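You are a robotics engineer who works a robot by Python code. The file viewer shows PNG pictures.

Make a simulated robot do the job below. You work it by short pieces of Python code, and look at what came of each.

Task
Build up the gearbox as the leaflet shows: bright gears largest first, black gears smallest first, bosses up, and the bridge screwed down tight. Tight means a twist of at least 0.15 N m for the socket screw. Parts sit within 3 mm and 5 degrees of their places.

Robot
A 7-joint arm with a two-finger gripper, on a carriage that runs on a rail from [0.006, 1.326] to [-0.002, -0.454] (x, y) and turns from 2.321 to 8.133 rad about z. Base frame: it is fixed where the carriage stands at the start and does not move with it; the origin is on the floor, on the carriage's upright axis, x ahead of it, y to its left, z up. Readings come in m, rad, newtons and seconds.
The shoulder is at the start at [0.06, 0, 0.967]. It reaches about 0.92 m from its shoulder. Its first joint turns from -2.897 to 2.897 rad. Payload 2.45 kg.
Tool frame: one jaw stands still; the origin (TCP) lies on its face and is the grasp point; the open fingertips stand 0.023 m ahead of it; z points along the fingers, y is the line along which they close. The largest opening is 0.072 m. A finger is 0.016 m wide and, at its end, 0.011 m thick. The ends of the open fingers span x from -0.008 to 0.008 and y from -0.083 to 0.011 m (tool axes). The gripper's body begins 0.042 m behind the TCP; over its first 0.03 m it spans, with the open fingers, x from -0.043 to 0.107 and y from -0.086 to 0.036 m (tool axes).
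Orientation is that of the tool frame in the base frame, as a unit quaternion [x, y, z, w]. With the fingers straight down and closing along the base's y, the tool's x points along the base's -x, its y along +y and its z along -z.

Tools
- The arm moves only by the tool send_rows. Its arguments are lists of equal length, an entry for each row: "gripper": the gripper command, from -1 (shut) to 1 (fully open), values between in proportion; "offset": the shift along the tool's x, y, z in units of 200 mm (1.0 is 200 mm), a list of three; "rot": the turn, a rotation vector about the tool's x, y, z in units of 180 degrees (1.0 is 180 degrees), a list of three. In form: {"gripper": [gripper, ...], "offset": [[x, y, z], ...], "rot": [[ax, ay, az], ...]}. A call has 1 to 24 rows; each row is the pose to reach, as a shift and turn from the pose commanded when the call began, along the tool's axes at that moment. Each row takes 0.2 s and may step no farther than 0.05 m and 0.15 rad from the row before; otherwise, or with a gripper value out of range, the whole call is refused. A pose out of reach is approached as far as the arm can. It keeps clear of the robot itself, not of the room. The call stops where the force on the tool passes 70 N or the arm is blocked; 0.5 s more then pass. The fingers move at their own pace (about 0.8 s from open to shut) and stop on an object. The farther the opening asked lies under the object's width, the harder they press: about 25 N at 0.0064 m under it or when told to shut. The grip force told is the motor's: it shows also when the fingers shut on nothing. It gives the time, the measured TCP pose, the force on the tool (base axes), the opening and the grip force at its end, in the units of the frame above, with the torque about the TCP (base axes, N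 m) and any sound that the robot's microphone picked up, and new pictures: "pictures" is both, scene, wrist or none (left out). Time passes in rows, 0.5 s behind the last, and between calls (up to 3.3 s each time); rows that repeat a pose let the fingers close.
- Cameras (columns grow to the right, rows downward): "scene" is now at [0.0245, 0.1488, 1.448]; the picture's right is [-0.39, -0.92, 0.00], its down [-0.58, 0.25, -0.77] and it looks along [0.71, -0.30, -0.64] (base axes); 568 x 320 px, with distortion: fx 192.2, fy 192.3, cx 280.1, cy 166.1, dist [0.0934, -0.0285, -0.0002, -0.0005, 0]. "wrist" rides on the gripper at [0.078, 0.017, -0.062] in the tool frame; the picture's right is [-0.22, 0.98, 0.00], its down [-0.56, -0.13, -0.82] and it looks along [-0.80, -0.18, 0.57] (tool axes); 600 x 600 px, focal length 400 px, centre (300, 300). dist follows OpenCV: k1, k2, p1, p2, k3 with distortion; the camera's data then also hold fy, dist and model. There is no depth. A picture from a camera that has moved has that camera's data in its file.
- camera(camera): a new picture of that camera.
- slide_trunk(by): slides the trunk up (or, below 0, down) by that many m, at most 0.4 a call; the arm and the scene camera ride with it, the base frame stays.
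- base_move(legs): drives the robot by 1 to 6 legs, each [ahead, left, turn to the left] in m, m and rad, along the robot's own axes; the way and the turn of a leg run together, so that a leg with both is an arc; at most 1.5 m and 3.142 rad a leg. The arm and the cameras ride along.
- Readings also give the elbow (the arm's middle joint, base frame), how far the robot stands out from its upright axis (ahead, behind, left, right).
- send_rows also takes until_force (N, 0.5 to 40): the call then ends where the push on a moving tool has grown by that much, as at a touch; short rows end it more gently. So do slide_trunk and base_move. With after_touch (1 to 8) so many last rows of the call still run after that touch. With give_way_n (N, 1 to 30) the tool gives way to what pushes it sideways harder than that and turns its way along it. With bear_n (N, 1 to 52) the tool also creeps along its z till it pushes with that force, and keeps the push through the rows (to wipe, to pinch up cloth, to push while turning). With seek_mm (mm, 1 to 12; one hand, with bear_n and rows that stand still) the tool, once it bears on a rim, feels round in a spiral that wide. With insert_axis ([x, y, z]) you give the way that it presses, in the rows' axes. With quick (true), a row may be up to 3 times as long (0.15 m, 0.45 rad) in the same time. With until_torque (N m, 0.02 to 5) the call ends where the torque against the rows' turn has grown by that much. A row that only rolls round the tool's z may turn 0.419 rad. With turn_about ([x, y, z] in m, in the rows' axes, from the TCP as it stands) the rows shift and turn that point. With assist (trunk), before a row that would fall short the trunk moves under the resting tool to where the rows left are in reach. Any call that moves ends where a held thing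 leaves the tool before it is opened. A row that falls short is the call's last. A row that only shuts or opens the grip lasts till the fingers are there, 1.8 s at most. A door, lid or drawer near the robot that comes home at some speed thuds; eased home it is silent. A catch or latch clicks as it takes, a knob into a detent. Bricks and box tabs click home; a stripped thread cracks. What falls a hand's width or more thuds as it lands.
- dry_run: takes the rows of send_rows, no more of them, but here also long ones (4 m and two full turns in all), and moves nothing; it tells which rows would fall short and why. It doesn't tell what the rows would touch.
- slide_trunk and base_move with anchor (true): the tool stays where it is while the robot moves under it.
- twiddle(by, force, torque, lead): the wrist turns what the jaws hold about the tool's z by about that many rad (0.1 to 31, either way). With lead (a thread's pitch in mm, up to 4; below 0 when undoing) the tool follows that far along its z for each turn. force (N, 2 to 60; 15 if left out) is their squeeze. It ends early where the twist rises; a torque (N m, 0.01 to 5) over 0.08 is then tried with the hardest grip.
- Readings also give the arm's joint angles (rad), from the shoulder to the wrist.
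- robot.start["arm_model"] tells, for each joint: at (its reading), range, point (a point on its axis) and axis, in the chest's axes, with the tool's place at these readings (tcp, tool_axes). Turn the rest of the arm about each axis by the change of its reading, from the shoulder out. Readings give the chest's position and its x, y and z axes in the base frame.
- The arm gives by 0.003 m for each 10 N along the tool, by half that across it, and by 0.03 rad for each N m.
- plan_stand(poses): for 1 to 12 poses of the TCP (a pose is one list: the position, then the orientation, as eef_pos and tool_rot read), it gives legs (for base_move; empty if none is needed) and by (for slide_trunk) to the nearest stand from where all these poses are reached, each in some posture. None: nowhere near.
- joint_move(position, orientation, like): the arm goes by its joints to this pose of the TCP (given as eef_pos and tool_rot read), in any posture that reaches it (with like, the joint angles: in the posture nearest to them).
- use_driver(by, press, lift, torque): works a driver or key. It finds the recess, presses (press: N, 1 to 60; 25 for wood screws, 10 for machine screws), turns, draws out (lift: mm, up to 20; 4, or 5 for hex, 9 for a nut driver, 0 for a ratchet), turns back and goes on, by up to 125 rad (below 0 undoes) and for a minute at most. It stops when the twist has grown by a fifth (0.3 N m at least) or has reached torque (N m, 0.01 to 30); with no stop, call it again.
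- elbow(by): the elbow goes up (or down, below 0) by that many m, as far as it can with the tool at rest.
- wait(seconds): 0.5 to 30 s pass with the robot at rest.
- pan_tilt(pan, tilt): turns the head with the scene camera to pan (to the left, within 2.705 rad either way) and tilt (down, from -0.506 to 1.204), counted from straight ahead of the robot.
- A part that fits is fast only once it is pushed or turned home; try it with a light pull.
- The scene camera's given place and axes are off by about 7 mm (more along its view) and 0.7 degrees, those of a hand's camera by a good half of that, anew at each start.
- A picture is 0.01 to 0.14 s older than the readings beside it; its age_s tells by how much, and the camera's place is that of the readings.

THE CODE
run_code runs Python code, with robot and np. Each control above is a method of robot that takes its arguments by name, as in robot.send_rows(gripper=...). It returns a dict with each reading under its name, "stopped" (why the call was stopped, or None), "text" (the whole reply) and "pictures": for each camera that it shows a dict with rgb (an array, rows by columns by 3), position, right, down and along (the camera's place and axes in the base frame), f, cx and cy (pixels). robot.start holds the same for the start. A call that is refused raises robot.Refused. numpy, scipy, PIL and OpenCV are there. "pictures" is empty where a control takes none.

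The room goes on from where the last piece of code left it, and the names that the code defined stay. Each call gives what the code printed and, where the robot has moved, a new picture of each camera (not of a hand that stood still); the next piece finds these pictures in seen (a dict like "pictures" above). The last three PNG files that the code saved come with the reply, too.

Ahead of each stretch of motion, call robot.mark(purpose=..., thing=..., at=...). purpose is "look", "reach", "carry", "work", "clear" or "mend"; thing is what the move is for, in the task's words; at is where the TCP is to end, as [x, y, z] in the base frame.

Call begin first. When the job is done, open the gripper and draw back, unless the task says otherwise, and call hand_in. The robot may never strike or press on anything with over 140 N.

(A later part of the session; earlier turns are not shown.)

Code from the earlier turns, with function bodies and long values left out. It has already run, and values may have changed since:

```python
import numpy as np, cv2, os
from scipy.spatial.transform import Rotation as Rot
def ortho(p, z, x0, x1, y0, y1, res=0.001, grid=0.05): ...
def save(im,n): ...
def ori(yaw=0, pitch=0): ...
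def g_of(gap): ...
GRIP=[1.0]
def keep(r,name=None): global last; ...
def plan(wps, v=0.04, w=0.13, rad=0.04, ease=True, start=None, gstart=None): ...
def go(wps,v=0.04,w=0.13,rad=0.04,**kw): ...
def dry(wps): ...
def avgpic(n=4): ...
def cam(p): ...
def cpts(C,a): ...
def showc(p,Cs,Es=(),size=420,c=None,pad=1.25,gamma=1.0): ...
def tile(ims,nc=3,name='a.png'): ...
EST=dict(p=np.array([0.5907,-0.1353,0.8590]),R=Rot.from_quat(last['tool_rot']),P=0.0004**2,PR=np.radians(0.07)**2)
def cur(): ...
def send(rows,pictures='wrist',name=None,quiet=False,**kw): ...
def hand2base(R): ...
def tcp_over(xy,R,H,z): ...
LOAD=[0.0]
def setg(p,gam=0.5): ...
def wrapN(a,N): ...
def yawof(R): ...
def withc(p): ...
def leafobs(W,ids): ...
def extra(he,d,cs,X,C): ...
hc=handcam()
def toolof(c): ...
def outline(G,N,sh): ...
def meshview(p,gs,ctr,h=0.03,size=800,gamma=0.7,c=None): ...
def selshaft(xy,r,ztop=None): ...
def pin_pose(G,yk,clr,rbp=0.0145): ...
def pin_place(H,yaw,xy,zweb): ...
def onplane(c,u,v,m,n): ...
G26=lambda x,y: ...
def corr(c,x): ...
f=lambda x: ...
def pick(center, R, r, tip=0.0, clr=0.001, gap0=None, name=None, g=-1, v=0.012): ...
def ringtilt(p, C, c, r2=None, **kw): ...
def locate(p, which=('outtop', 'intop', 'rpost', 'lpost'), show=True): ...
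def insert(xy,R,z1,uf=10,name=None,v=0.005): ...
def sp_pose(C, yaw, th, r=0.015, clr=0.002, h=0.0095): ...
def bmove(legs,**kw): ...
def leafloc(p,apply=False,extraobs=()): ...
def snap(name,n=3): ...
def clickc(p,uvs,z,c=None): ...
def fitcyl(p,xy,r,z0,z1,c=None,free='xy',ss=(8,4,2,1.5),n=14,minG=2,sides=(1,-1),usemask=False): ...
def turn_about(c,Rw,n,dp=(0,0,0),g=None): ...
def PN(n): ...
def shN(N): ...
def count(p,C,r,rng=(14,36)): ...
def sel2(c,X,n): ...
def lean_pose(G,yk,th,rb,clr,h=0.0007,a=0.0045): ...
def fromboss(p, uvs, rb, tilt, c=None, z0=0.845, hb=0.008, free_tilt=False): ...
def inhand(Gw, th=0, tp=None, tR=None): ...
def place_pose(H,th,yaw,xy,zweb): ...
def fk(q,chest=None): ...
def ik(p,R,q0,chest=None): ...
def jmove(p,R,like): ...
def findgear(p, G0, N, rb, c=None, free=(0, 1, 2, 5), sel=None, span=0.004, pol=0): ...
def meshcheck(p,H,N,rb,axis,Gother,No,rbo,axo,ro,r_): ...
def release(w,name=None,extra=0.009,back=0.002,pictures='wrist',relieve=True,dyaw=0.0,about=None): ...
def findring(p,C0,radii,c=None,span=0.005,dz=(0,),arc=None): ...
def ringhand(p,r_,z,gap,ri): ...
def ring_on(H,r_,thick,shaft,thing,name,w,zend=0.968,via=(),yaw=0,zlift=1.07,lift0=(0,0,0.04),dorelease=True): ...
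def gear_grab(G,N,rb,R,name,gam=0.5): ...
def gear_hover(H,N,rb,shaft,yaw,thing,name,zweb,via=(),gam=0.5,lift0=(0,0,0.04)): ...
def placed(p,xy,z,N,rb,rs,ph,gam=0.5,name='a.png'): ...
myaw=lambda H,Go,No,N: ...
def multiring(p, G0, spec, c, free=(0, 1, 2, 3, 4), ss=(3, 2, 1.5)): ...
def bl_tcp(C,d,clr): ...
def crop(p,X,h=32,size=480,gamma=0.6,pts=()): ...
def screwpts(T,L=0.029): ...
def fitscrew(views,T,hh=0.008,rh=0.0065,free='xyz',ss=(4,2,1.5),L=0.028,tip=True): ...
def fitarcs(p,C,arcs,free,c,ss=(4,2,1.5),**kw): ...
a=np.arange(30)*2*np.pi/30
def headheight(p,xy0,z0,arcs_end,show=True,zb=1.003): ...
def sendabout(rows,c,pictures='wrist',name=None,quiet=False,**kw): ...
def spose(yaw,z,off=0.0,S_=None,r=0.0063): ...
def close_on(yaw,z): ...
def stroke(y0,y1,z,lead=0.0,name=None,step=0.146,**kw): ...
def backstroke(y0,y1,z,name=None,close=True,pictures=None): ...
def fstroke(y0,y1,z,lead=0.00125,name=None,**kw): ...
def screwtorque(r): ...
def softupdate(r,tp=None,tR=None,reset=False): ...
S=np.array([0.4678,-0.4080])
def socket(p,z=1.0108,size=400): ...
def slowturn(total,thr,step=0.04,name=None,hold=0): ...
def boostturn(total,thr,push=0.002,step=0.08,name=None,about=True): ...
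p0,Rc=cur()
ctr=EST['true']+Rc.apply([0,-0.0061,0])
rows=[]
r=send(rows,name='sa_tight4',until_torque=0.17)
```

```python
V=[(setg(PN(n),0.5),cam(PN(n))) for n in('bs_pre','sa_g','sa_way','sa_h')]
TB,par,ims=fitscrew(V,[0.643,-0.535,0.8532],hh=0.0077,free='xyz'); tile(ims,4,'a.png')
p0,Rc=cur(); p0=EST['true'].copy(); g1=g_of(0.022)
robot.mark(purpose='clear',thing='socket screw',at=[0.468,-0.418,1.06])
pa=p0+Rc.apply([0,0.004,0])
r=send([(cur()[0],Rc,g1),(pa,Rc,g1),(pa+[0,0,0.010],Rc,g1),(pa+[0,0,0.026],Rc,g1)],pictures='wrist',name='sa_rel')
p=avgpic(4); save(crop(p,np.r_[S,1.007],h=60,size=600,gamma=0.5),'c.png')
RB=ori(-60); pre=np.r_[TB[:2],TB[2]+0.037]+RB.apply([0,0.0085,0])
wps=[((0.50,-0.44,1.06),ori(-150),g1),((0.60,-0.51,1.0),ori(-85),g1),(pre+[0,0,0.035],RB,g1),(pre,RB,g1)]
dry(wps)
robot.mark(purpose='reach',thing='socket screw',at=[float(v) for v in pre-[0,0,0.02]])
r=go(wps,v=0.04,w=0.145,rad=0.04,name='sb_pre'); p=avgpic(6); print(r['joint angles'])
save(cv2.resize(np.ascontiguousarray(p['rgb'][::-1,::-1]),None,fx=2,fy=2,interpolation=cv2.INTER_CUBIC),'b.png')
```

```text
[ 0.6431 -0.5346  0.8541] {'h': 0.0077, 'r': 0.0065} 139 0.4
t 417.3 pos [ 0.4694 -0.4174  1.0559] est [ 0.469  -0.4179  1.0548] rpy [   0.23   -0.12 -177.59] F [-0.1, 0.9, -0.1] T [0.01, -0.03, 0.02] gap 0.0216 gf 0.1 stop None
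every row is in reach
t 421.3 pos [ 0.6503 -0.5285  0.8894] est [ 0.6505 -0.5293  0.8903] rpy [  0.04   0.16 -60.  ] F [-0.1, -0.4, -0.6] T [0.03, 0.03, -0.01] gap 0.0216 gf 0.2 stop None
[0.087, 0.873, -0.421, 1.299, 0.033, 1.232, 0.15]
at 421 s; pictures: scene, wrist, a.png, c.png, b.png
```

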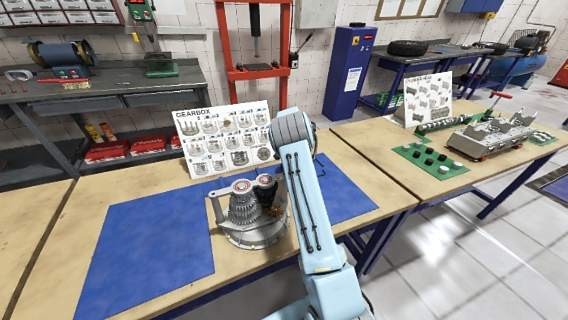

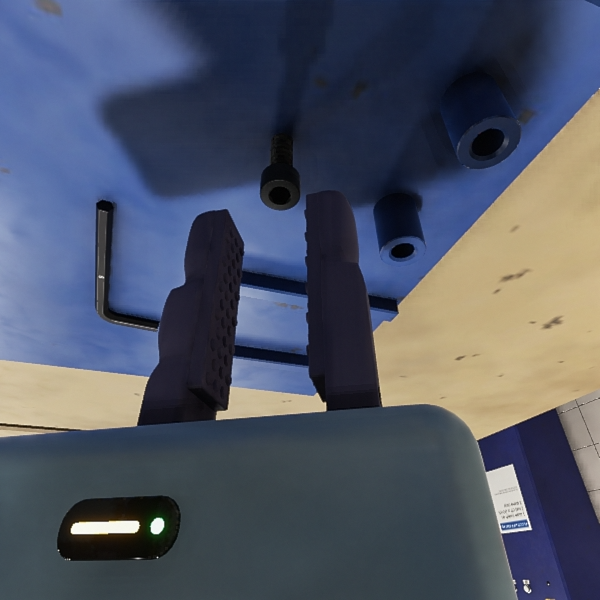

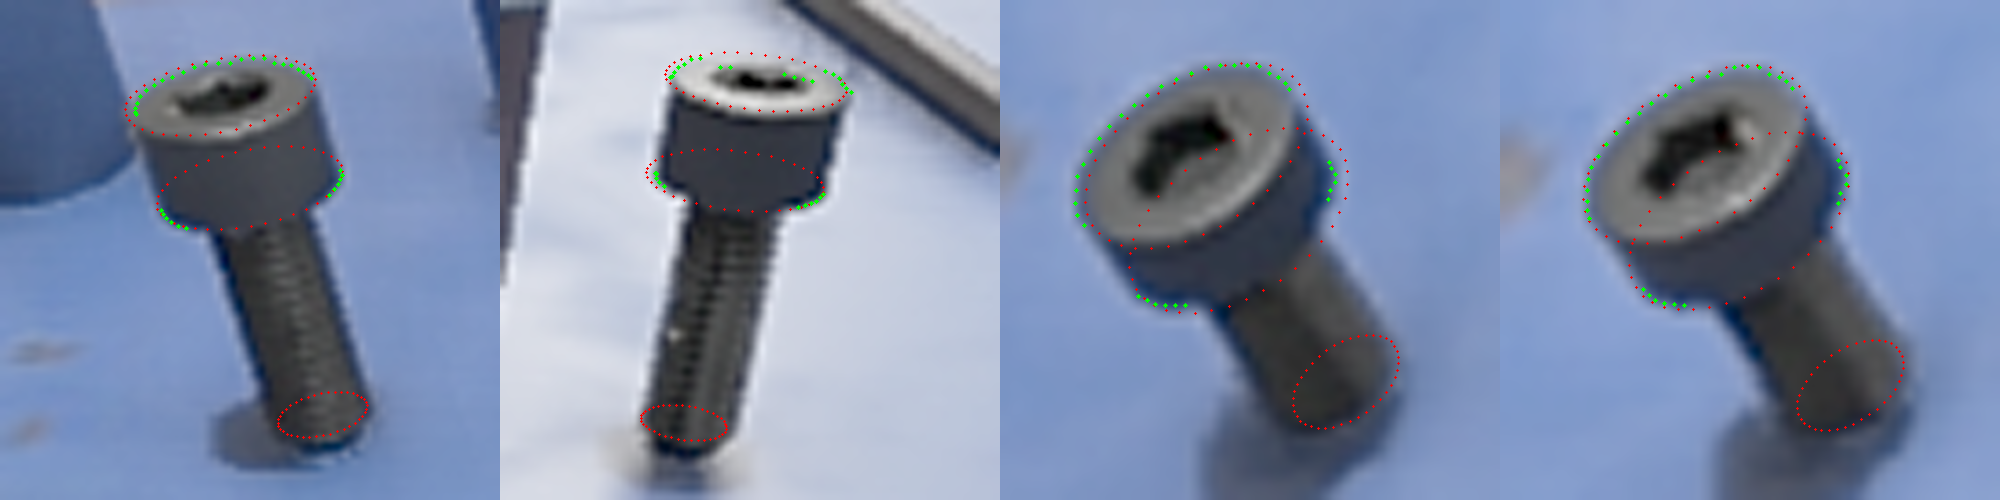

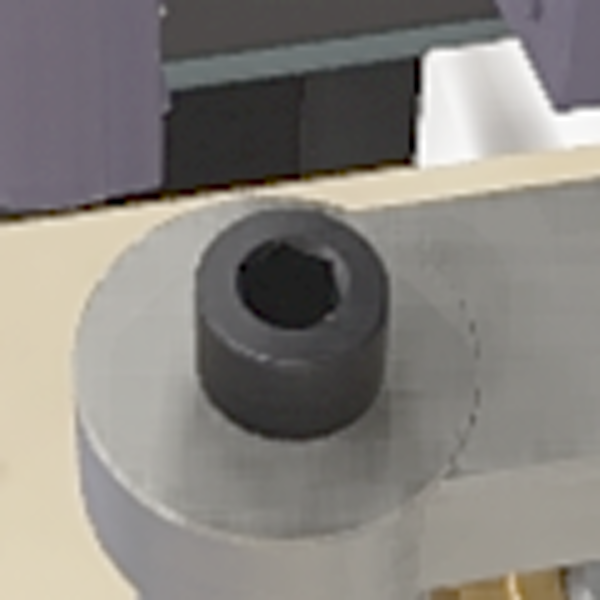

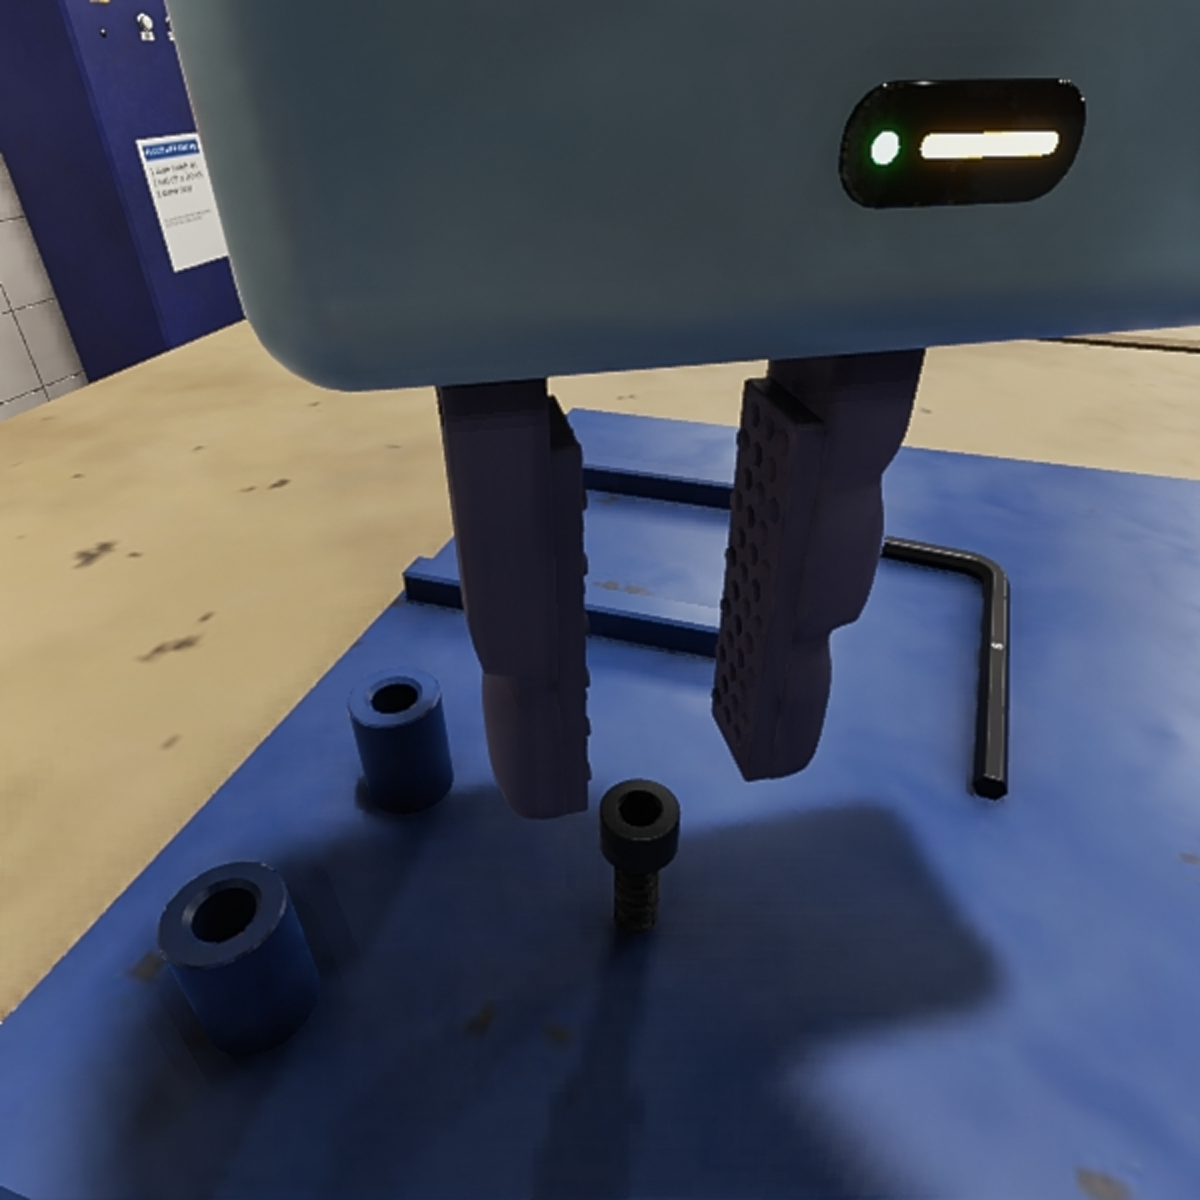

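```python
p=PN('sb_pre'); setg(p,0.5)
T1,par,ims=fitscrew([(p,cam(p))],TB,hh=0.0077,free='xyz')
T2,par,ims2=fitscrew([(p,cam(p))],[T1[0],T1[1],0.8535],hh=0.0077,free='xy')
tile(ims+ims2,2,'a.png')
o=ortho({**cam(p),'rgb':p['rgb']},0.8305,0.555,0.625,-0.69,-0.56,res=0.0001,grid=0.01); save((255*(o/255.)**0.6).astype(np.uint8),'b.png')
```

```text
[ 0.6431 -0.5353  0.8535] {'h': 0.0077, 'r': 0.0065} 36 0.07
[ 0.6431 -0.5353  0.8535] {'h': 0.0077, 'r': 0.0065} 36 0.06
at 421 s; pictures: a.png, b.png
```

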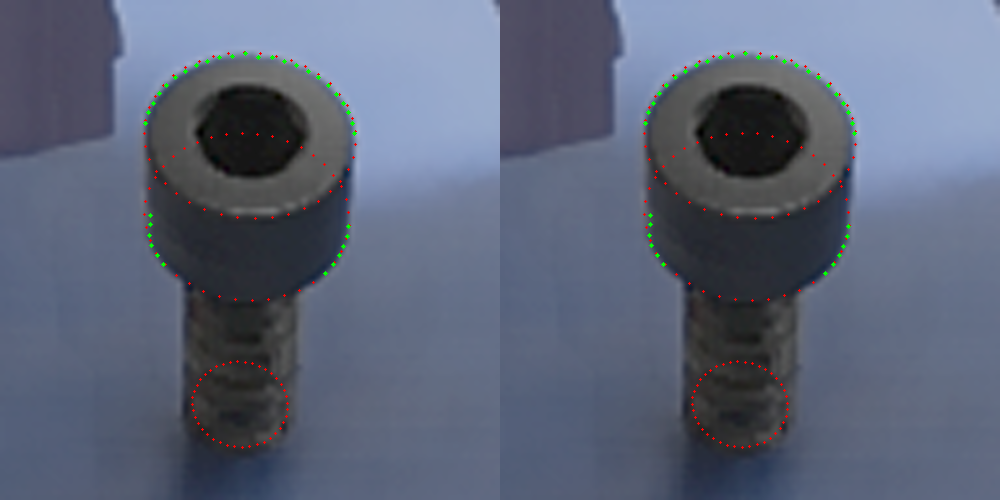

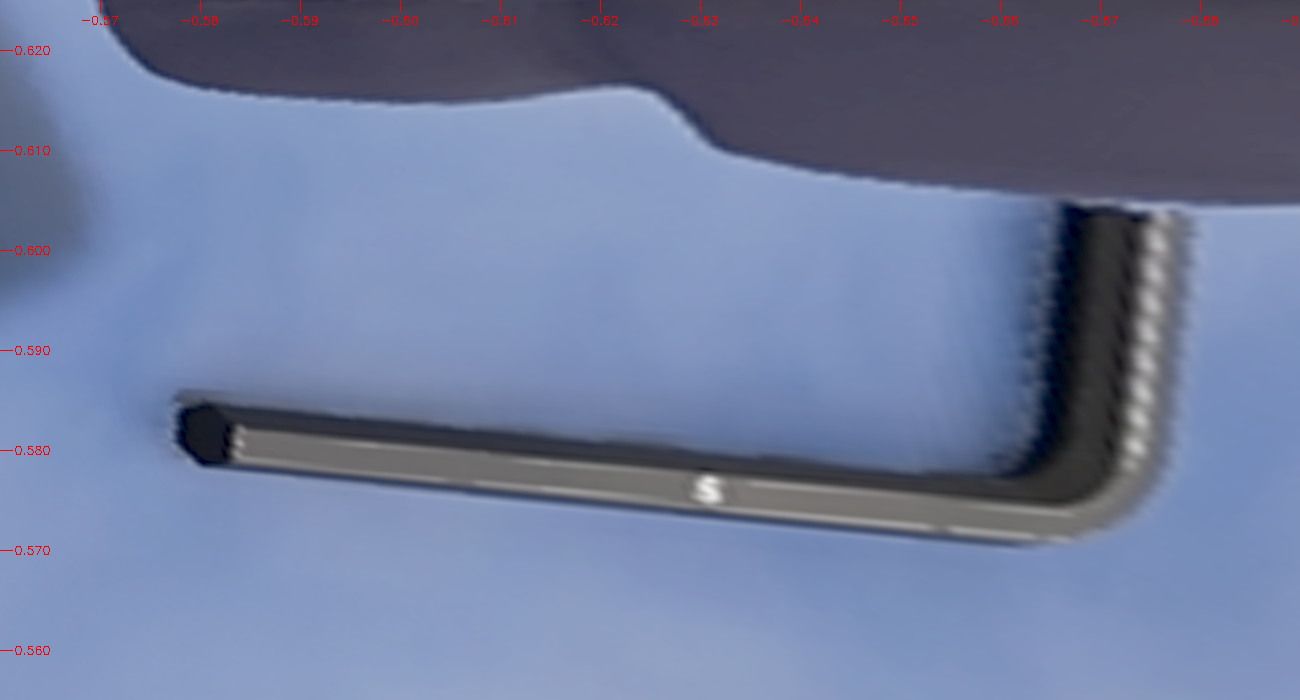

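```python
TB=np.array([0.6431,-0.5353,0.8535]); ctr=np.r_[TB[:2],TB[2]+0.0175]
r=go([(ctr+[0,0,0.008]+RB.apply([0,0.0080,0]),RB,g_of(0.0216)),(ctr+RB.apply([0,0.0071,0]),RB,g_of(0.0216))],v=0.009,rad=0.004,name='sb_dn')
p=avgpic(4); setg(p,0.5)
Hh,par_,ims=fitscrew([(p,hc)],[0,-0.0072,-0.0175],hh=0.0077,free='xy',ss=(3,2,1.5))
if abs(Hh[0])<0.002 and -0.0095<Hh[1]<-0.006:
    p0,Rc=cur(); pg=p0+hand2base(Rc).apply([Hh[0]*0.8,Hh[1]+0.0067,0])
    r=send([(pg,RB,GRIP[0]),(pg,RB,-1)],name='sb_g')
    p=avgpic(5); setg(p,0.5)
    Hh,par_,ims2=fitscrew([(p,hc)],[0,-0.0063,-0.0175],hh=0.0077,free='xy',ss=(3,2,1.5),L=0.029); ims+=ims2
tile(ims,2,'a.png')
```

```text
t 422.4 pos [ 0.648  -0.5311  0.8709] est [ 0.6487 -0.5317  0.871 ] rpy [  0.04   0.16 -60.1 ] F [-0.2, 0.0, 0.3] T [-0.02, 0.0, -0.03] gap 0.0216 gf 0.1 stop None
[-0.0007 -0.0066 -0.0175] {'h': 0.0077, 'r': 0.0065} 32 0.25
t 423.2 pos [ 0.6478 -0.5309  0.8711] est [ 0.6483 -0.5312  0.871 ] rpy [  0.04   0.16 -60.1 ] F [-0.8, 0.4, -0.6] T [0.02, -0.02, -0.01] gap 0.0121 gf 24.5 stop None
[ 0.0005 -0.0062 -0.0175] {'h': 0.0077, 'r': 0.0065} 27 0.25
at 423 s; pictures: scene, wrist, a.png
```

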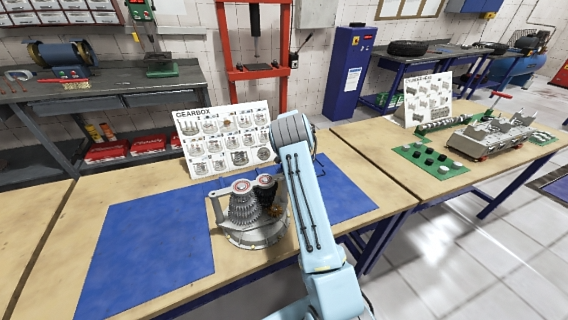

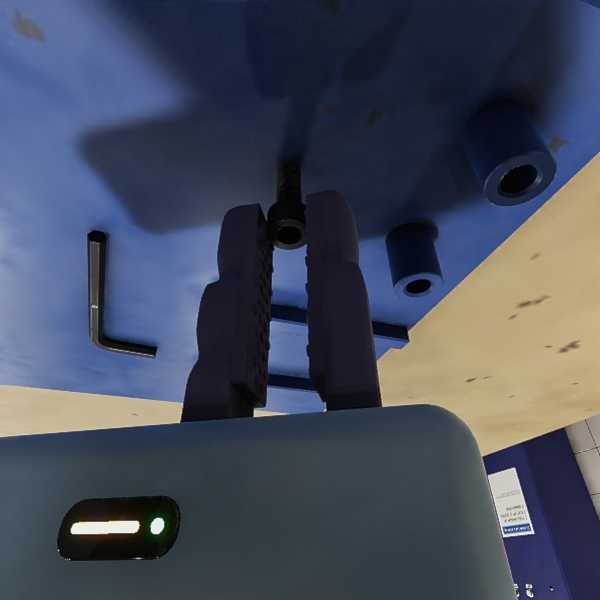

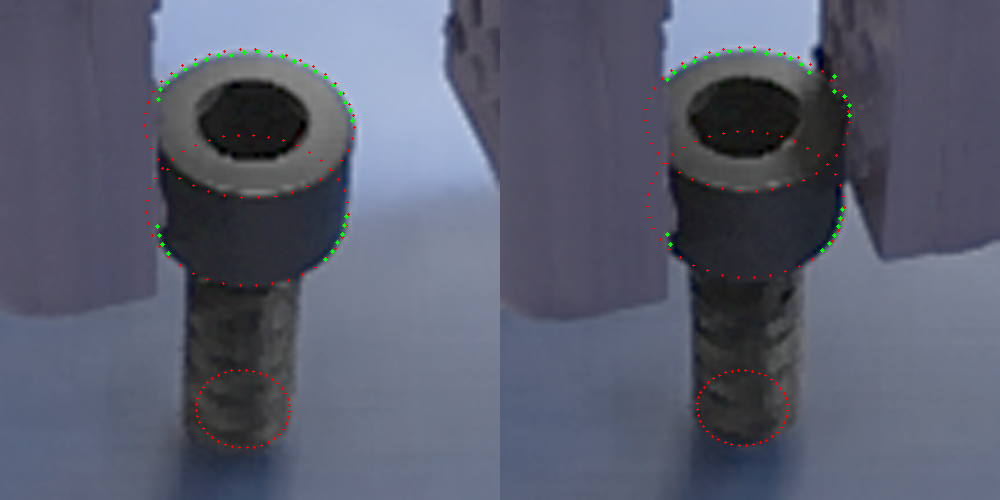

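```python
LOAD[0]=0.1
HL=np.array([0.4688,-0.1718]); Hs_=np.array([0.0004,-0.0064,-0.0465]); RL=ori(75)
tg=tcp_over(HL,RL,Hs_,1.0545); print(tg)
p0,_=cur()
wps=[(p0+[0,0,0.045],RB),((0.61,-0.45,1.05),ori(-25)),((0.50,-0.23,1.085),ori(60)),((tg[0],tg[1],1.078),RL),(tg,RL)]
dry(wps)
robot.mark(purpose='carry',thing='socket screw',at=[float(tg[0]),float(tg[1]),1.034])
rows=plan(wps,v=0.04,w=0.14,rad=0.04); print(len(rows))
r=send(rows+[rows[-1]],name='sb_h'); p=avgpic(6); print(r['joint angles'],r['elbow'],r["joints allow a turn about the tool's z of"])
setg(p,0.6); c=cam(p); tp,tR=toolof(c)
C1,E1,q=fitarcs(p,[HL[0],HL[1],1.003,0.0139],[(80,150),(210,280)],'xy',c,ss=(6,3,1.5),minG=2); print('end',C1,q)
C3,E3,q=fitarcs(p,[C1[0],C1[1],1.003,0.0053],[(60,120),(240,300)],'xy',c,ss=(2,1.5),minG=2,pol=1); print('chamfer',C3,q)
Hh,par_,ims=fitscrew([(p,hc)],[0,-0.0063,-0.0175],hh=0.0077,free='xy',ss=(3,2,1.5),L=0.029)
sp=[tp+hand2base(tR).apply(np.vstack([cpts(np.r_[Hh[:2],z_,r_],a) for z_,r_ in((-0.0175,0.0065),(-0.0455,0.004),(-0.0465,0.0033))]))]
tile([showc(p,[C1,C3],[E1,E3],size=700,gamma=0.6),crop(p,np.r_[C1[:2],1.018],h=60,size=700,gamma=0.45,pts=sp)],2,'a.png')
print('screw axis',tp+hand2base(tR).apply([Hh[0],Hh[1],-0.0465]))
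```

```text
[ 0.4625 -0.1705  1.0545]
every row is in reach
21
t 427.9 pos [ 0.4631 -0.17    1.0555] est [ 0.4624 -0.1703  1.0551] rpy [ 0.23  0.11 74.73] F [-0.3, 0.0, -0.7] T [-0.03, 0.0, 0.01] gap 0.0121 gf 24.5 stop None
[-0.257, 0.246, 0.168, 1.815, -0.403, 1.281, -1.218] [0.1899, -0.298, 1.3544] [6.283, -1.92]
end [ 0.4686 -0.1716  1.003   0.0139] (27, 0.18)
chamfer [ 0.4686 -0.1715  1.003   0.0053] (24, 0.5)
[ 0.0003 -0.006  -0.0175] {'h': 0.0077, 'r': 0.0065} 28 0.19
screw axis [ 0.4681 -0.1716  1.0085]
at 428 s; pictures: scene, wrist, a.png
```

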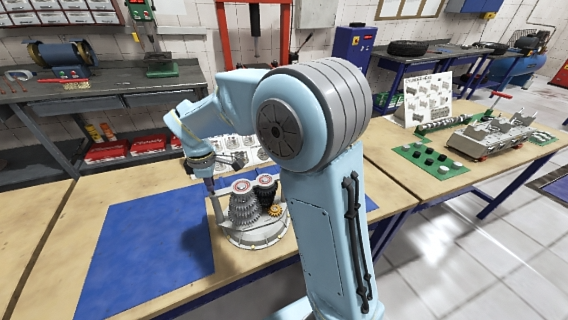

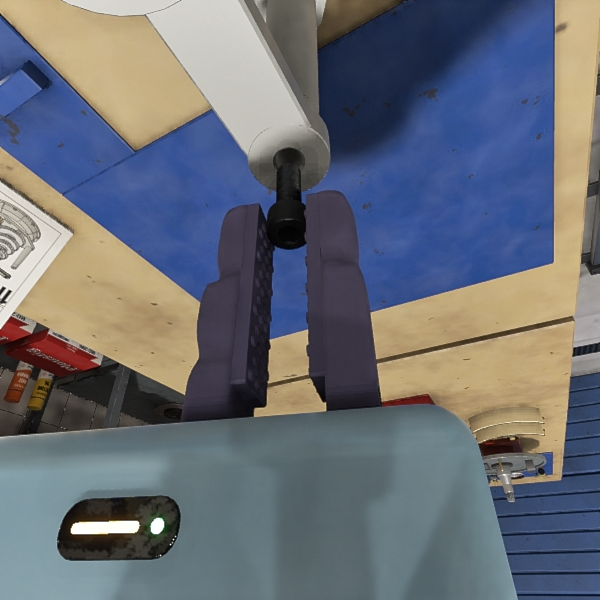

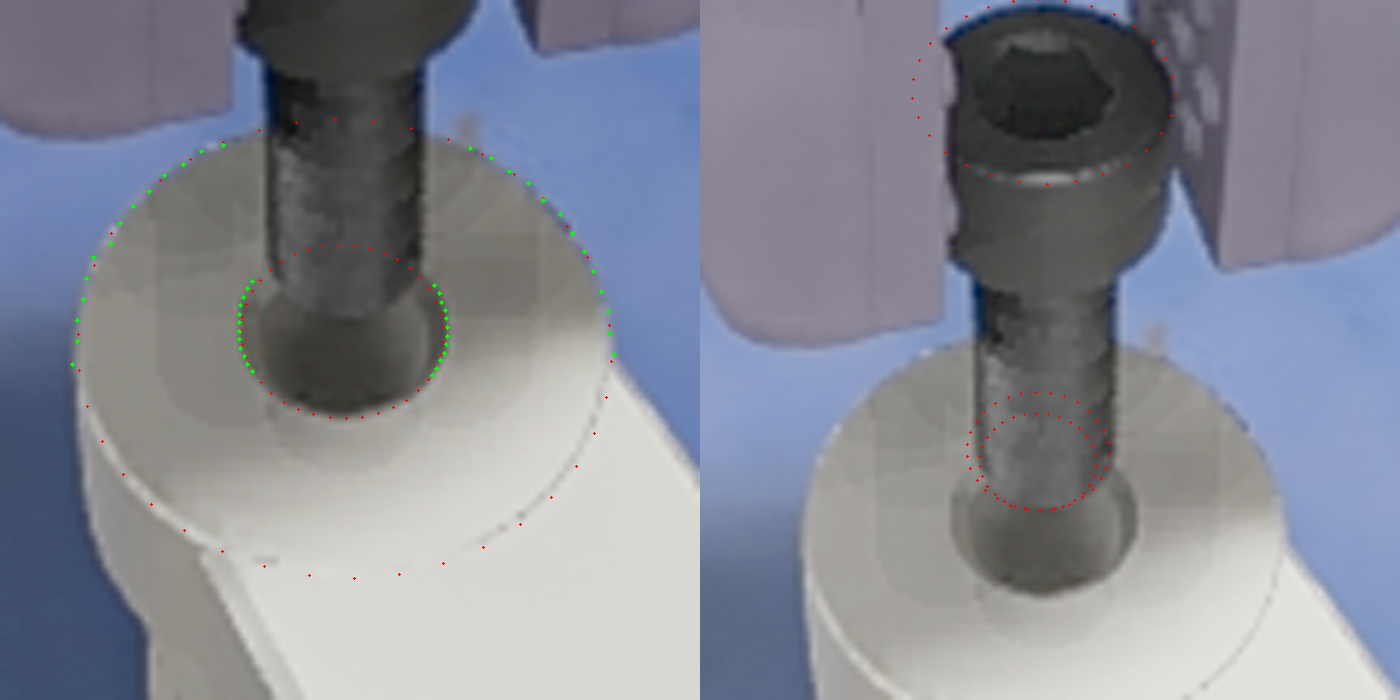

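```python
p0,_=cur(); xy=p0[:2]+[0.0001,0.0]
r=insert(xy,RL,1.030,uf=5,name='sb_in',v=0.004); p=avgpic(6); setg(p,0.6)
o=headheight(p,[0.4686,-0.1716],1.016,[(-50,20)]); save(o[2],'a.png')
```

```text
t 429.9 pos [ 0.4635 -0.1697  1.0342] est [ 0.463  -0.17    1.0342] rpy [-0.44 -0.38 75.3 ] F [-0.7, 0.5, 0.4] T [0.0, 0.0, 0.0] gap 0.0121 gf 24.5 stop stopped in row 8: the force on the tool changed by as much as was asked; the commanded pose now lies on the row's line, as far along as the tool got
   | stopped in row 8: the force on the tool changed by as much as was asked; the commanded pose now lies on the row's line, as far along as the tool got
[ 0.4689 -0.1718  1.0173] {'h': 0.0077, 'r': 0.0065} 27 0.35
end [ 0.4689 -0.1718  1.003   0.0137] (14, 0.06) head top over bridge 14.26 mm
at 430 s; pictures: scene, wrist, a.png
```

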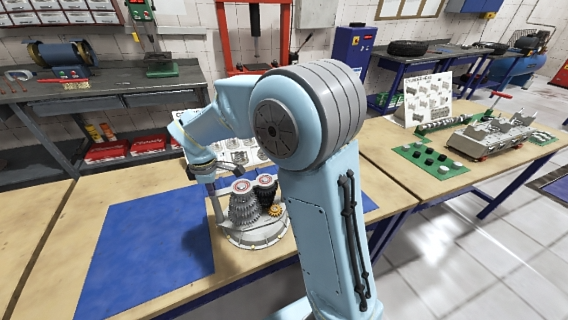

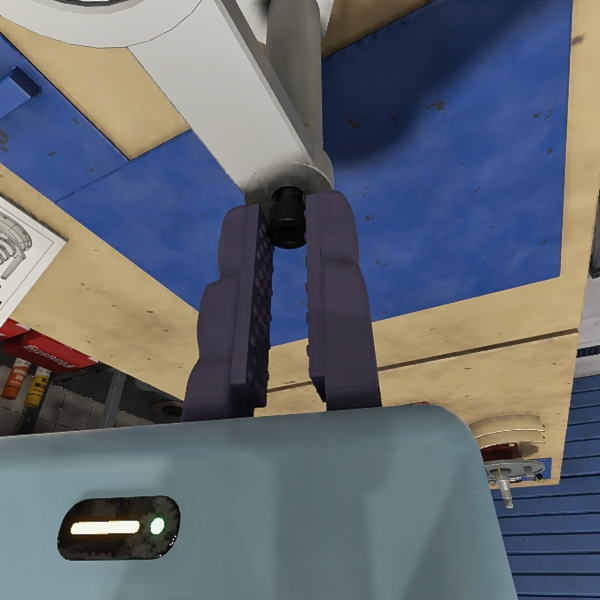

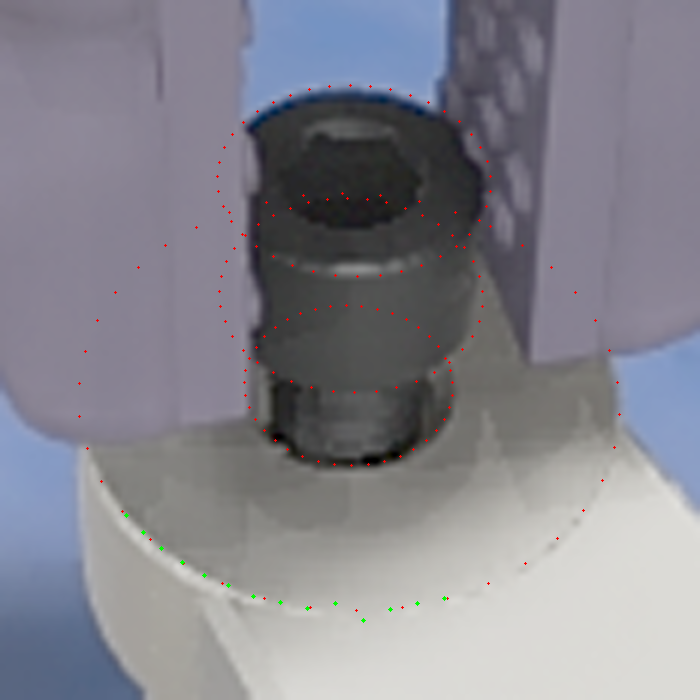

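```python
LOAD[0]=0
SR=np.array([0.4678,-0.4080])
S=np.array([0.4689,-0.1714])
robot.mark(purpose='work',thing='socket screw',at=[float(S[0]),float(S[1]),1.029])
z=cur()[0][2]
r=stroke(75,-100,z,name='sb_s1e',bear_n=5); print(r['joint angles'],r['elbow'])
p=avgpic(5); setg(p,0.6); o1=headheight(p,S,1.0155,[(-50,50)])
update=softupdate
r=backstroke(-100,75,1.0335)
if not r['stopped'] and 0.0105<r['finger_gap']<0.0135:
    r=stroke(75,-100,1.0335,name='sb_s2e',bear_n=4); print(r['joint angles'],r['elbow'])
p=avgpic(5); setg(p,0.6); o2=headheight(p,S,1.0155,[(-50,50)])
tile([o1[2],o2[2]],2,'a.png')
```

```text
t 434.7 pos [ 0.4748 -0.1723  1.0324] est [ 0.4751 -0.1729  1.0319] rpy [ -0.01   0.16 -99.98] F [0.7, 2.4, 5.3] T [0.06, 0.02, 0.0] gap 0.0121 gf 24.8 stop None
   | mean force: [0.35, 3.31, 4.73]
[-0.661, 0.3, -0.353, 1.822, -0.213, 1.22, 1.672] [0.1882, -0.2576, 1.3464]
[ 0.4696 -0.1722  1.0155] {'h': 0.0077, 'r': 0.0065} 23 0.85
end [ 0.4696 -0.1722  1.003   0.0137] (20, 0.36) head top over bridge 12.47 mm
t 438.9 pos [ 0.4616 -0.1699  1.0331] est [ 0.4625 -0.1698  1.0334] rpy [-0.09  0.07 74.79] F [0.5, -1.6, 0.4] T [0.0, 0.01, -0.03] gap 0.0121 gf 24.7 stop None
   | mean force: [0.48, -0.16, 0.04]
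t 443.8 pos [ 0.4757 -0.1714  1.0322] est [ 0.4756 -0.172   1.0312] rpy [  -0.23   -0.1  -100.3 ] F [2.0, 2.4, 5.9] T [0.05, 0.05, 0.01] gap 0.0121 gf 25.1 stop None
   | mean force: [-0.33, 2.47, 3.72]
[-0.635, 0.302, -0.318, 1.822, -0.229, 1.22, 1.693] [0.189, -0.2559, 1.3463]
[ 0.4693 -0.172   1.0148] {'h': 0.0077, 'r': 0.0065} 25 0.47
end [ 0.4693 -0.172   1.003   0.0137] (17, 0.14) head top over bridge 11.77 mm
at 444 s; pictures: scene, wrist, a.png
```

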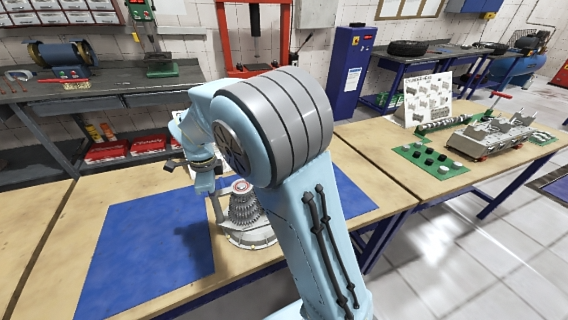

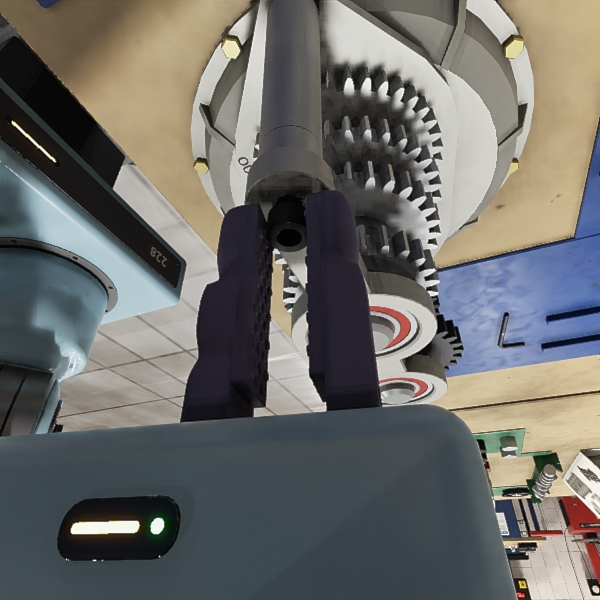

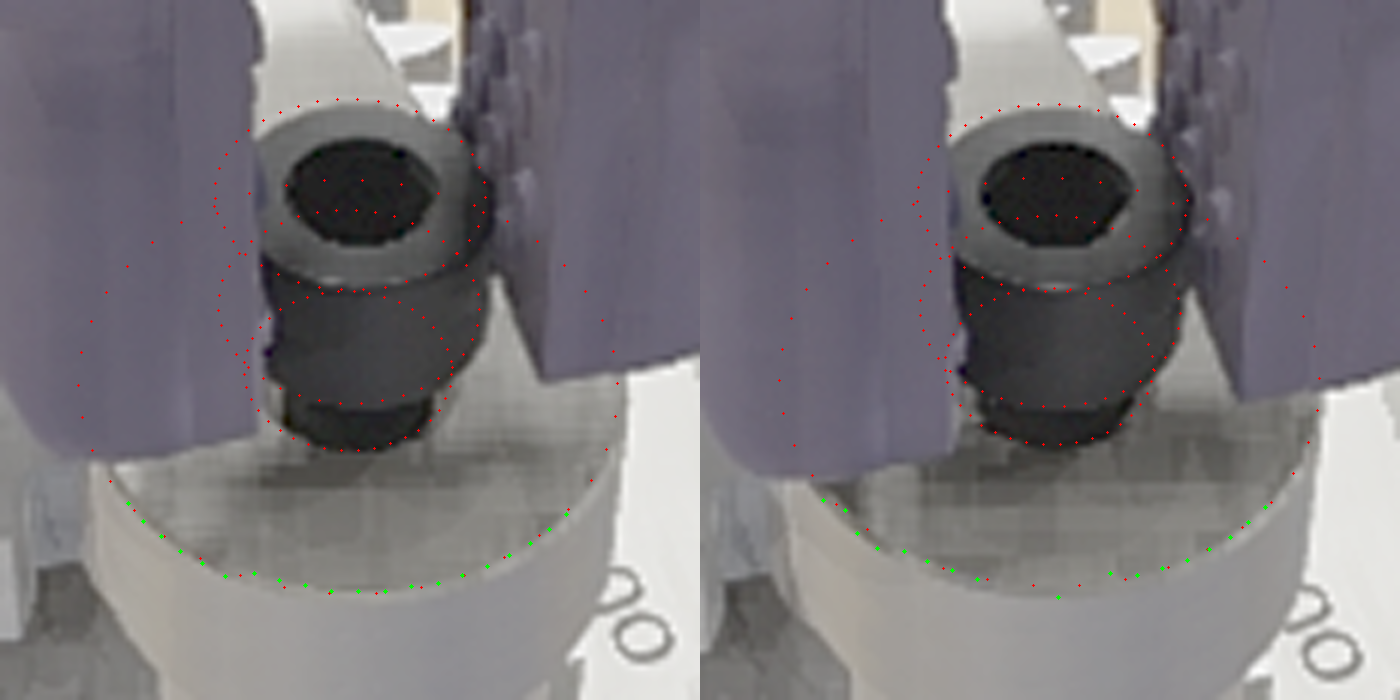

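```python
S=np.array([0.4689,-0.1712]); top=1.0152; ims=[]
for k in range(3,13):
    z=max(top+0.0176,1.0290)
    r=backstroke(-100,75,z)
    if r['stopped'] or not 0.0105<r['finger_gap']<0.0135: break
    r=fstroke(75,-100,z,name='sb_s%de'%k,until_torque=0.12); print('twist',screwtorque(r))
    p=avgpic(4); setg(p,0.6)
    o=headheight(p,S,top-0.001,[(-50,50)]); ims.append(cv2.resize(o[2],(380,380)))
    top-=0.0006
    if r['stopped'] or abs(screwtorque(r))>0.09 or np.linalg.norm(r['contact_force'])>12: break
tile(ims,4,'a.png'); print(k,r['joint angles'])
```

```text
t 447.8 pos [ 0.4643 -0.1693  1.0339] est [ 0.4632 -0.1695  1.0331] rpy [-0.04  0.32 75.21] F [2.0, -0.4, 0.1] T [-0.01, -0.04, 0.0] gap 0.0121 gf 25.2 stop None
   | mean force: [0.56, -0.17, 0.13]
t 450.4 pos [ 0.4752 -0.172   1.0327] est [ 0.475  -0.1723  1.0322] rpy [  0.07   0.09 -99.82] F [3.1, 2.9, 2.1] T [0.02, -0.02, -0.01] gap 0.0121 gf 25.1 stop None
twist 0.011
[ 0.4692 -0.1727  1.0147] {'h': 0.0077, 'r': 0.0065} 11 0.7
end [ 0.4692 -0.1727  1.003   0.0137] (19, 0.46) head top over bridge 11.70 mm
t 454.4 pos [ 0.4631 -0.1705  1.0314] est [ 0.4629 -0.1698  1.032 ] rpy [-0.25  0.05 75.05] F [2.7, -0.6, 0.0] T [-0.01, 0.0, 0.03] gap 0.0121 gf 24.8 stop None
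   | mean force: [1.7, 0.0, -0.19]
t 457.0 pos [ 0.4754 -0.1708  1.0302] est [ 0.4751 -0.172   1.0313] rpy [  -0.09    0.07 -100.14] F [2.6, 3.9, -0.9] T [0.02, 0.0, -0.04] gap 0.0121 gf 24.5 stop None
twist -0.013
[ 0.4697 -0.1709  1.0136] {'h': 0.0077, 'r': 0.0065} 19 0.78
end [ 0.4697 -0.1709  1.003   0.0137] (20, 0.25) head top over bridge 10.62 mm
t 460.9 pos [ 0.4632 -0.1711  1.0312] est [ 0.4629 -0.17    1.0315] rpy [-0.16 -0.02 75.3 ] F [2.1, -0.1, 0.9] T [-0.01, 0.01, 0.01] gap 0.0128 gf 24.5 stop None
   | mean force: [0.82, -0.19, 0.06]
t 463.5 pos [ 0.4746 -0.171   1.0306] est [ 0.4749 -0.1721  1.0309] rpy [  -0.07   -0.09 -100.14] F [3.0, 4.1, -0.1] T [0.04, 0.01, -0.02] gap 0.0121 gf 25.1 stop None
twist 0.009
[ 0.4687 -0.1714  1.0133] {'h': 0.0077, 'r': 0.0065} 16 0.57
end [ 0.4687 -0.1714  1.003   0.0137] (20, 0.44) head top over bridge 10.33 mm
t 467.4 pos [ 0.4632 -0.1703  1.0301] est [ 0.4629 -0.1698  1.0308] rpy [ 0.07  0.09 75.21] F [0.8, -0.4, 0.3] T [0.02, 0.01, 0.01] gap 0.0124 gf 25.0 stop None
   | mean force: [0.53, 0.22, -0.16]
t 470.0 pos [ 0.4747 -0.1723  1.0302] est [ 0.475  -0.1723  1.0303] rpy [  -0.01    0.16 -100.14] F [0.5, 1.4, 1.0] T [0.02, 0.03, -0.02] gap 0.0119 gf 24.7 stop None
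twist -0.011
[ 0.4689 -0.1722  1.0126] {'h': 0.0077, 'r': 0.0065} 17 0.62
end [ 0.4689 -0.1722  1.003   0.0137] (20, 0.29) head top over bridge 9.58 mm
t 473.8 pos [ 0.4643 -0.1694  1.0306] est [ 0.4632 -0.1695  1.0304] rpy [-0.2   0.3  75.05] F [2.1, 0.7, 0.3] T [-0.02, 0.0, 0.01] gap 0.0119 gf 25.0 stop None
   | mean force: [0.73, -0.08, 0.28]
t 476.4 pos [ 0.4748 -0.1722  1.0289] est [ 0.4749 -0.1723  1.0296] rpy [  0.31   0.19 -99.98] F [3.5, 1.1, 0.5] T [0.07, 0.0, -0.03] gap 0.0119 gf 25.2 stop None
twist -0.019
[ 0.4693 -0.1715  1.0118] {'h': 0.0077, 'r': 0.0065} 18 0.76
end [ 0.4693 -0.1715  1.003   0.0137] (19, 0.29) head top over bridge 8.78 mm
t 479.9 pos [ 0.4634 -0.1688  1.0302] est [ 0.4629 -0.1694  1.0299] rpy [ 0.2 -0.3 75.3] F [3.5, 1.4, -0.3] T [-0.03, -0.04, -0.01] gap 0.0119 gf 24.9 stop None
   | mean force: [1.76, 0.27, -0.11]
t 482.5 pos [ 0.4758 -0.1723  1.0292] est [ 0.4752 -0.1723  1.0292] rpy [   0.1    -0.23 -100.3 ] F [4.0, 0.1, -0.2] T [0.0, -0.04, 0.02] gap 0.0115 gf 24.8 stop None
twist 0.025
[ 0.4698 -0.1718  1.0111] {'h': 0.0077, 'r': 0.0065} 24 0.43
end [ 0.4698 -0.1718  1.003   0.0137] (18, 0.12) head top over bridge 8.12 mm
t 486.4 pos [ 0.4639 -0.1708  1.0303] est [ 0.4631 -0.1699  1.0295] rpy [-0.25  0.05 74.89] F [3.6, -0.4, 0.0] T [-0.01, -0.03, 0.02] gap 0.0115 gf 24.7 stop None
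   | mean force: [1.68, -0.13, 0.44]
t 489.0 pos [ 0.4756 -0.1709  1.0285] est [ 0.4751 -0.172   1.0286] rpy [   0.25   -0.06 -100.14] F [5.1, 2.7, 0.1] T [0.07, -0.04, -0.03] gap 0.0115 gf 24.6 stop None
twist -0.008
[ 0.4694 -0.1716  1.0106] {'h': 0.0077, 'r': 0.0065} 25 0.3
end [ 0.4694 -0.1716  1.003   0.0137] (18, 0.09) head top over bridge 7.61 mm
t 492.9 pos [ 0.4632 -0.1713  1.0296] est [ 0.4628 -0.17    1.0292] rpy [ 0.09 -0.07 75.37] F [4.4, -1.3, 1.1] T [0.0, -0.1, 0.01] gap 0.0115 gf 25.3 stop None
   | mean force: [2.63, -0.94, 0.2]
t 495.6 pos [ 0.4754 -0.1715  1.0292] est [ 0.475  -0.1722  1.0286] rpy [   0.06    0.25 -100.14] F [4.8, 2.2, -0.7] T [0.06, -0.11, 0.02] gap 0.0115 gf 25.1 stop None
twist 0.039
[ 0.4691 -0.1725  1.0102] {'h': 0.0077, 'r': 0.0065} 24 0.25
end [ 0.4691 -0.1725  1.003   0.0137] (18, 0.13) head top over bridge 7.17 mm
t 499.5 pos [ 0.4637 -0.1695  1.0274] est [ 0.463  -0.1695  1.0286] rpy [ 0.14  0.18 75.21] F [5.0, -0.4, 0.0] T [0.01, -0.05, 0.02] gap 0.0115 gf 25.1 stop None
   | mean force: [2.48, -0.13, -0.01]
t 501.1 pos [ 0.4663 -0.1655  1.0282] est [ 0.4649 -0.1655  1.0282] rpy [-0.11  0.03 32.63] F [2.5, -2.7, 0.2] T [-0.04, 0.03, -0.01] gap 0.0115 gf 24.7 stop stopped in row 4: the torque grew by the amount asked; the commanded pose is now the measured one
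   | stopped in row 4: the torque grew by the amount asked; the commanded pose is now the measured one
twist -0.014
[ 0.4686 -0.1714  1.011 ] {'h': 0.0077, 'r': 0.0065} 23 0.8
end [ 0.4686 -0.1714  1.003   0.0137] (20, 0.11) head top over bridge 8.00 mm
11 [-0.234, 0.281, 0.208, 1.854, -0.398, 1.19, -0.419]
at 501 s; pictures: scene, wrist, a.png
```

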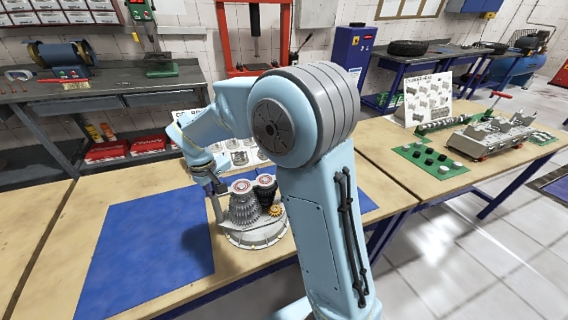

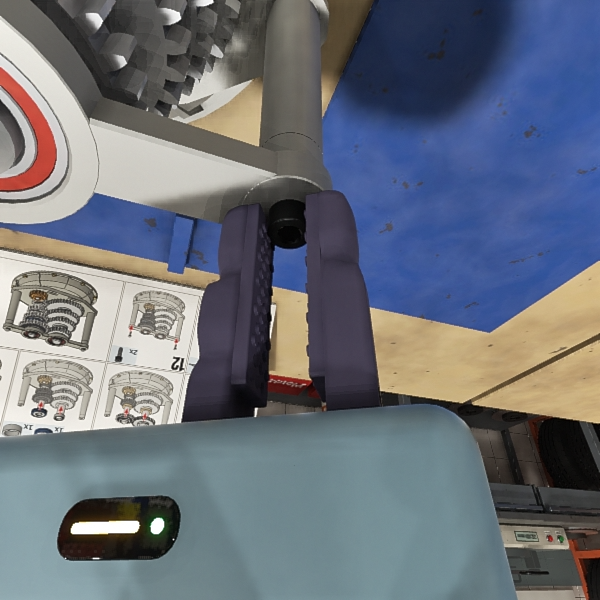

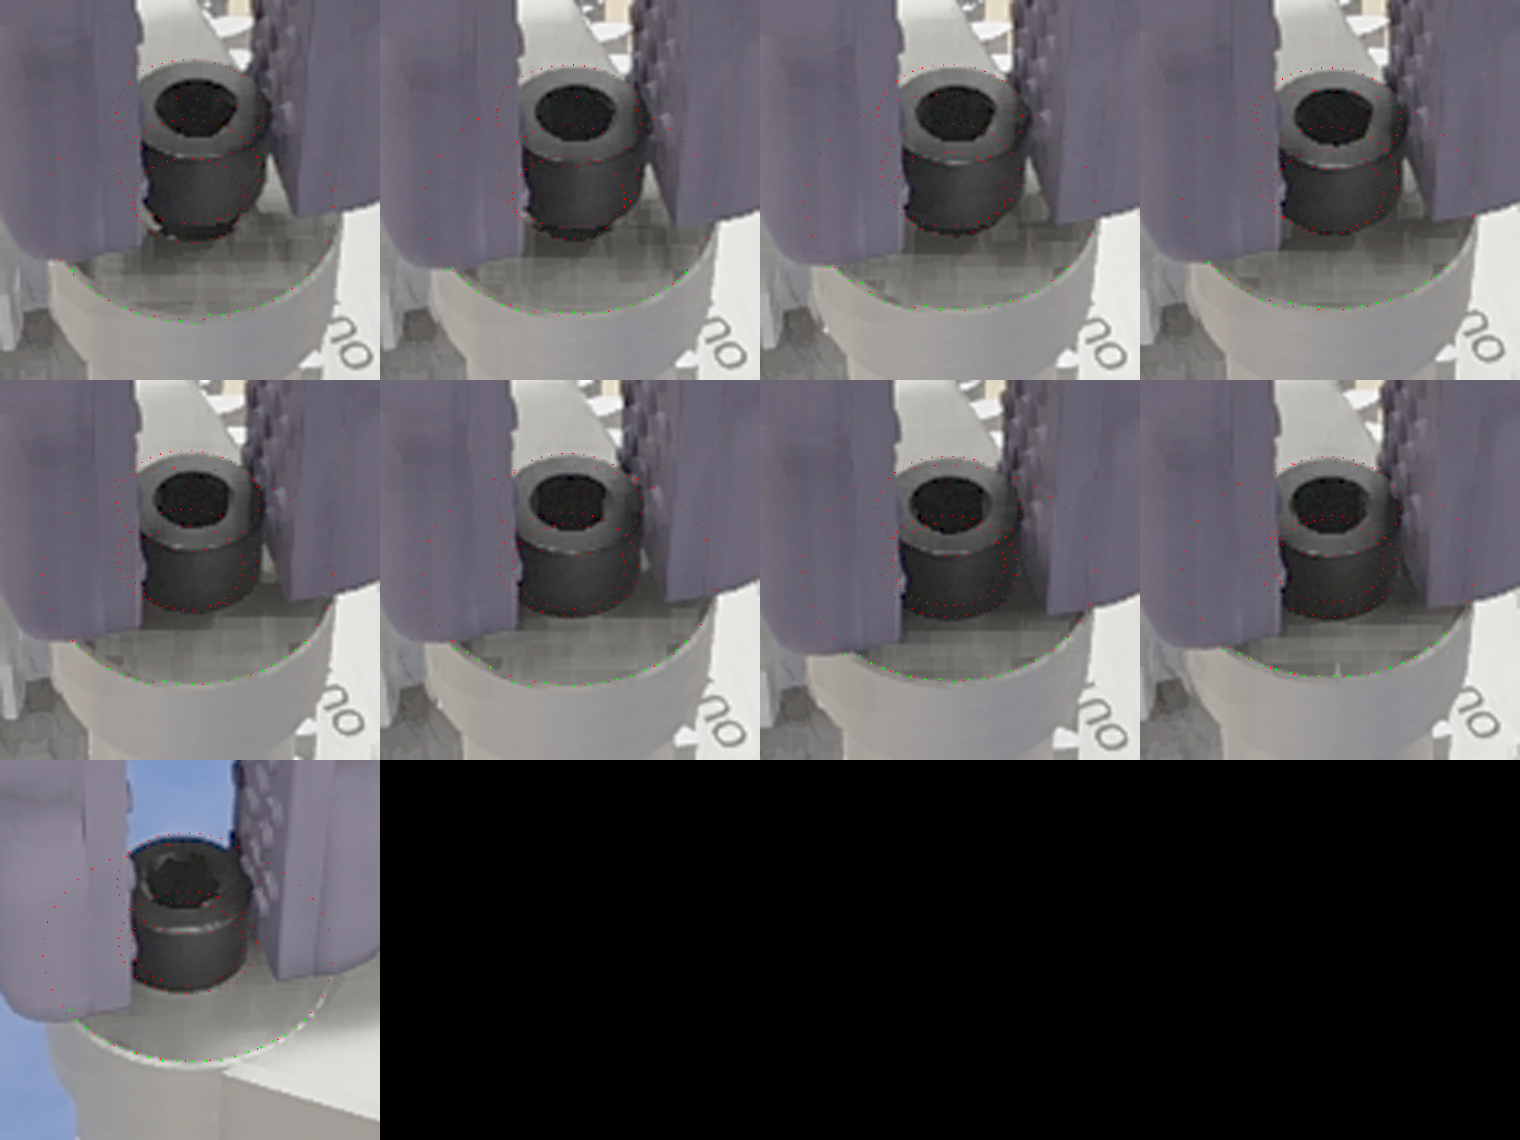

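```python
S=np.array([0.4690,-0.1712]); y0=np.degrees(yawof(cur()[1]))
r=fstroke(y0,-60,1.0286,lead=0,name='sb_tight',until_torque=0.18); print('twist',screwtorque(r),r['joint angles'])
p=avgpic(10); save(crop(p,np.r_[S,1.007],h=60,size=600,gamma=0.5),'a.png')
```

```text
t 503.7 pos [ 0.4749 -0.169   1.0272] est [ 0.4746 -0.1683  1.0282] rpy [  0.11  -0.2  -59.9 ] F [0.1, 0.7, -0.5] T [-0.03, 0.03, 0.11] gap 0.012 gf 24.7 stop None
twist 0.113 [-0.452, 0.293, -0.077, 1.827, -0.305, 1.197, 1.086]
at 504 s; pictures: scene, wrist, a.png
```

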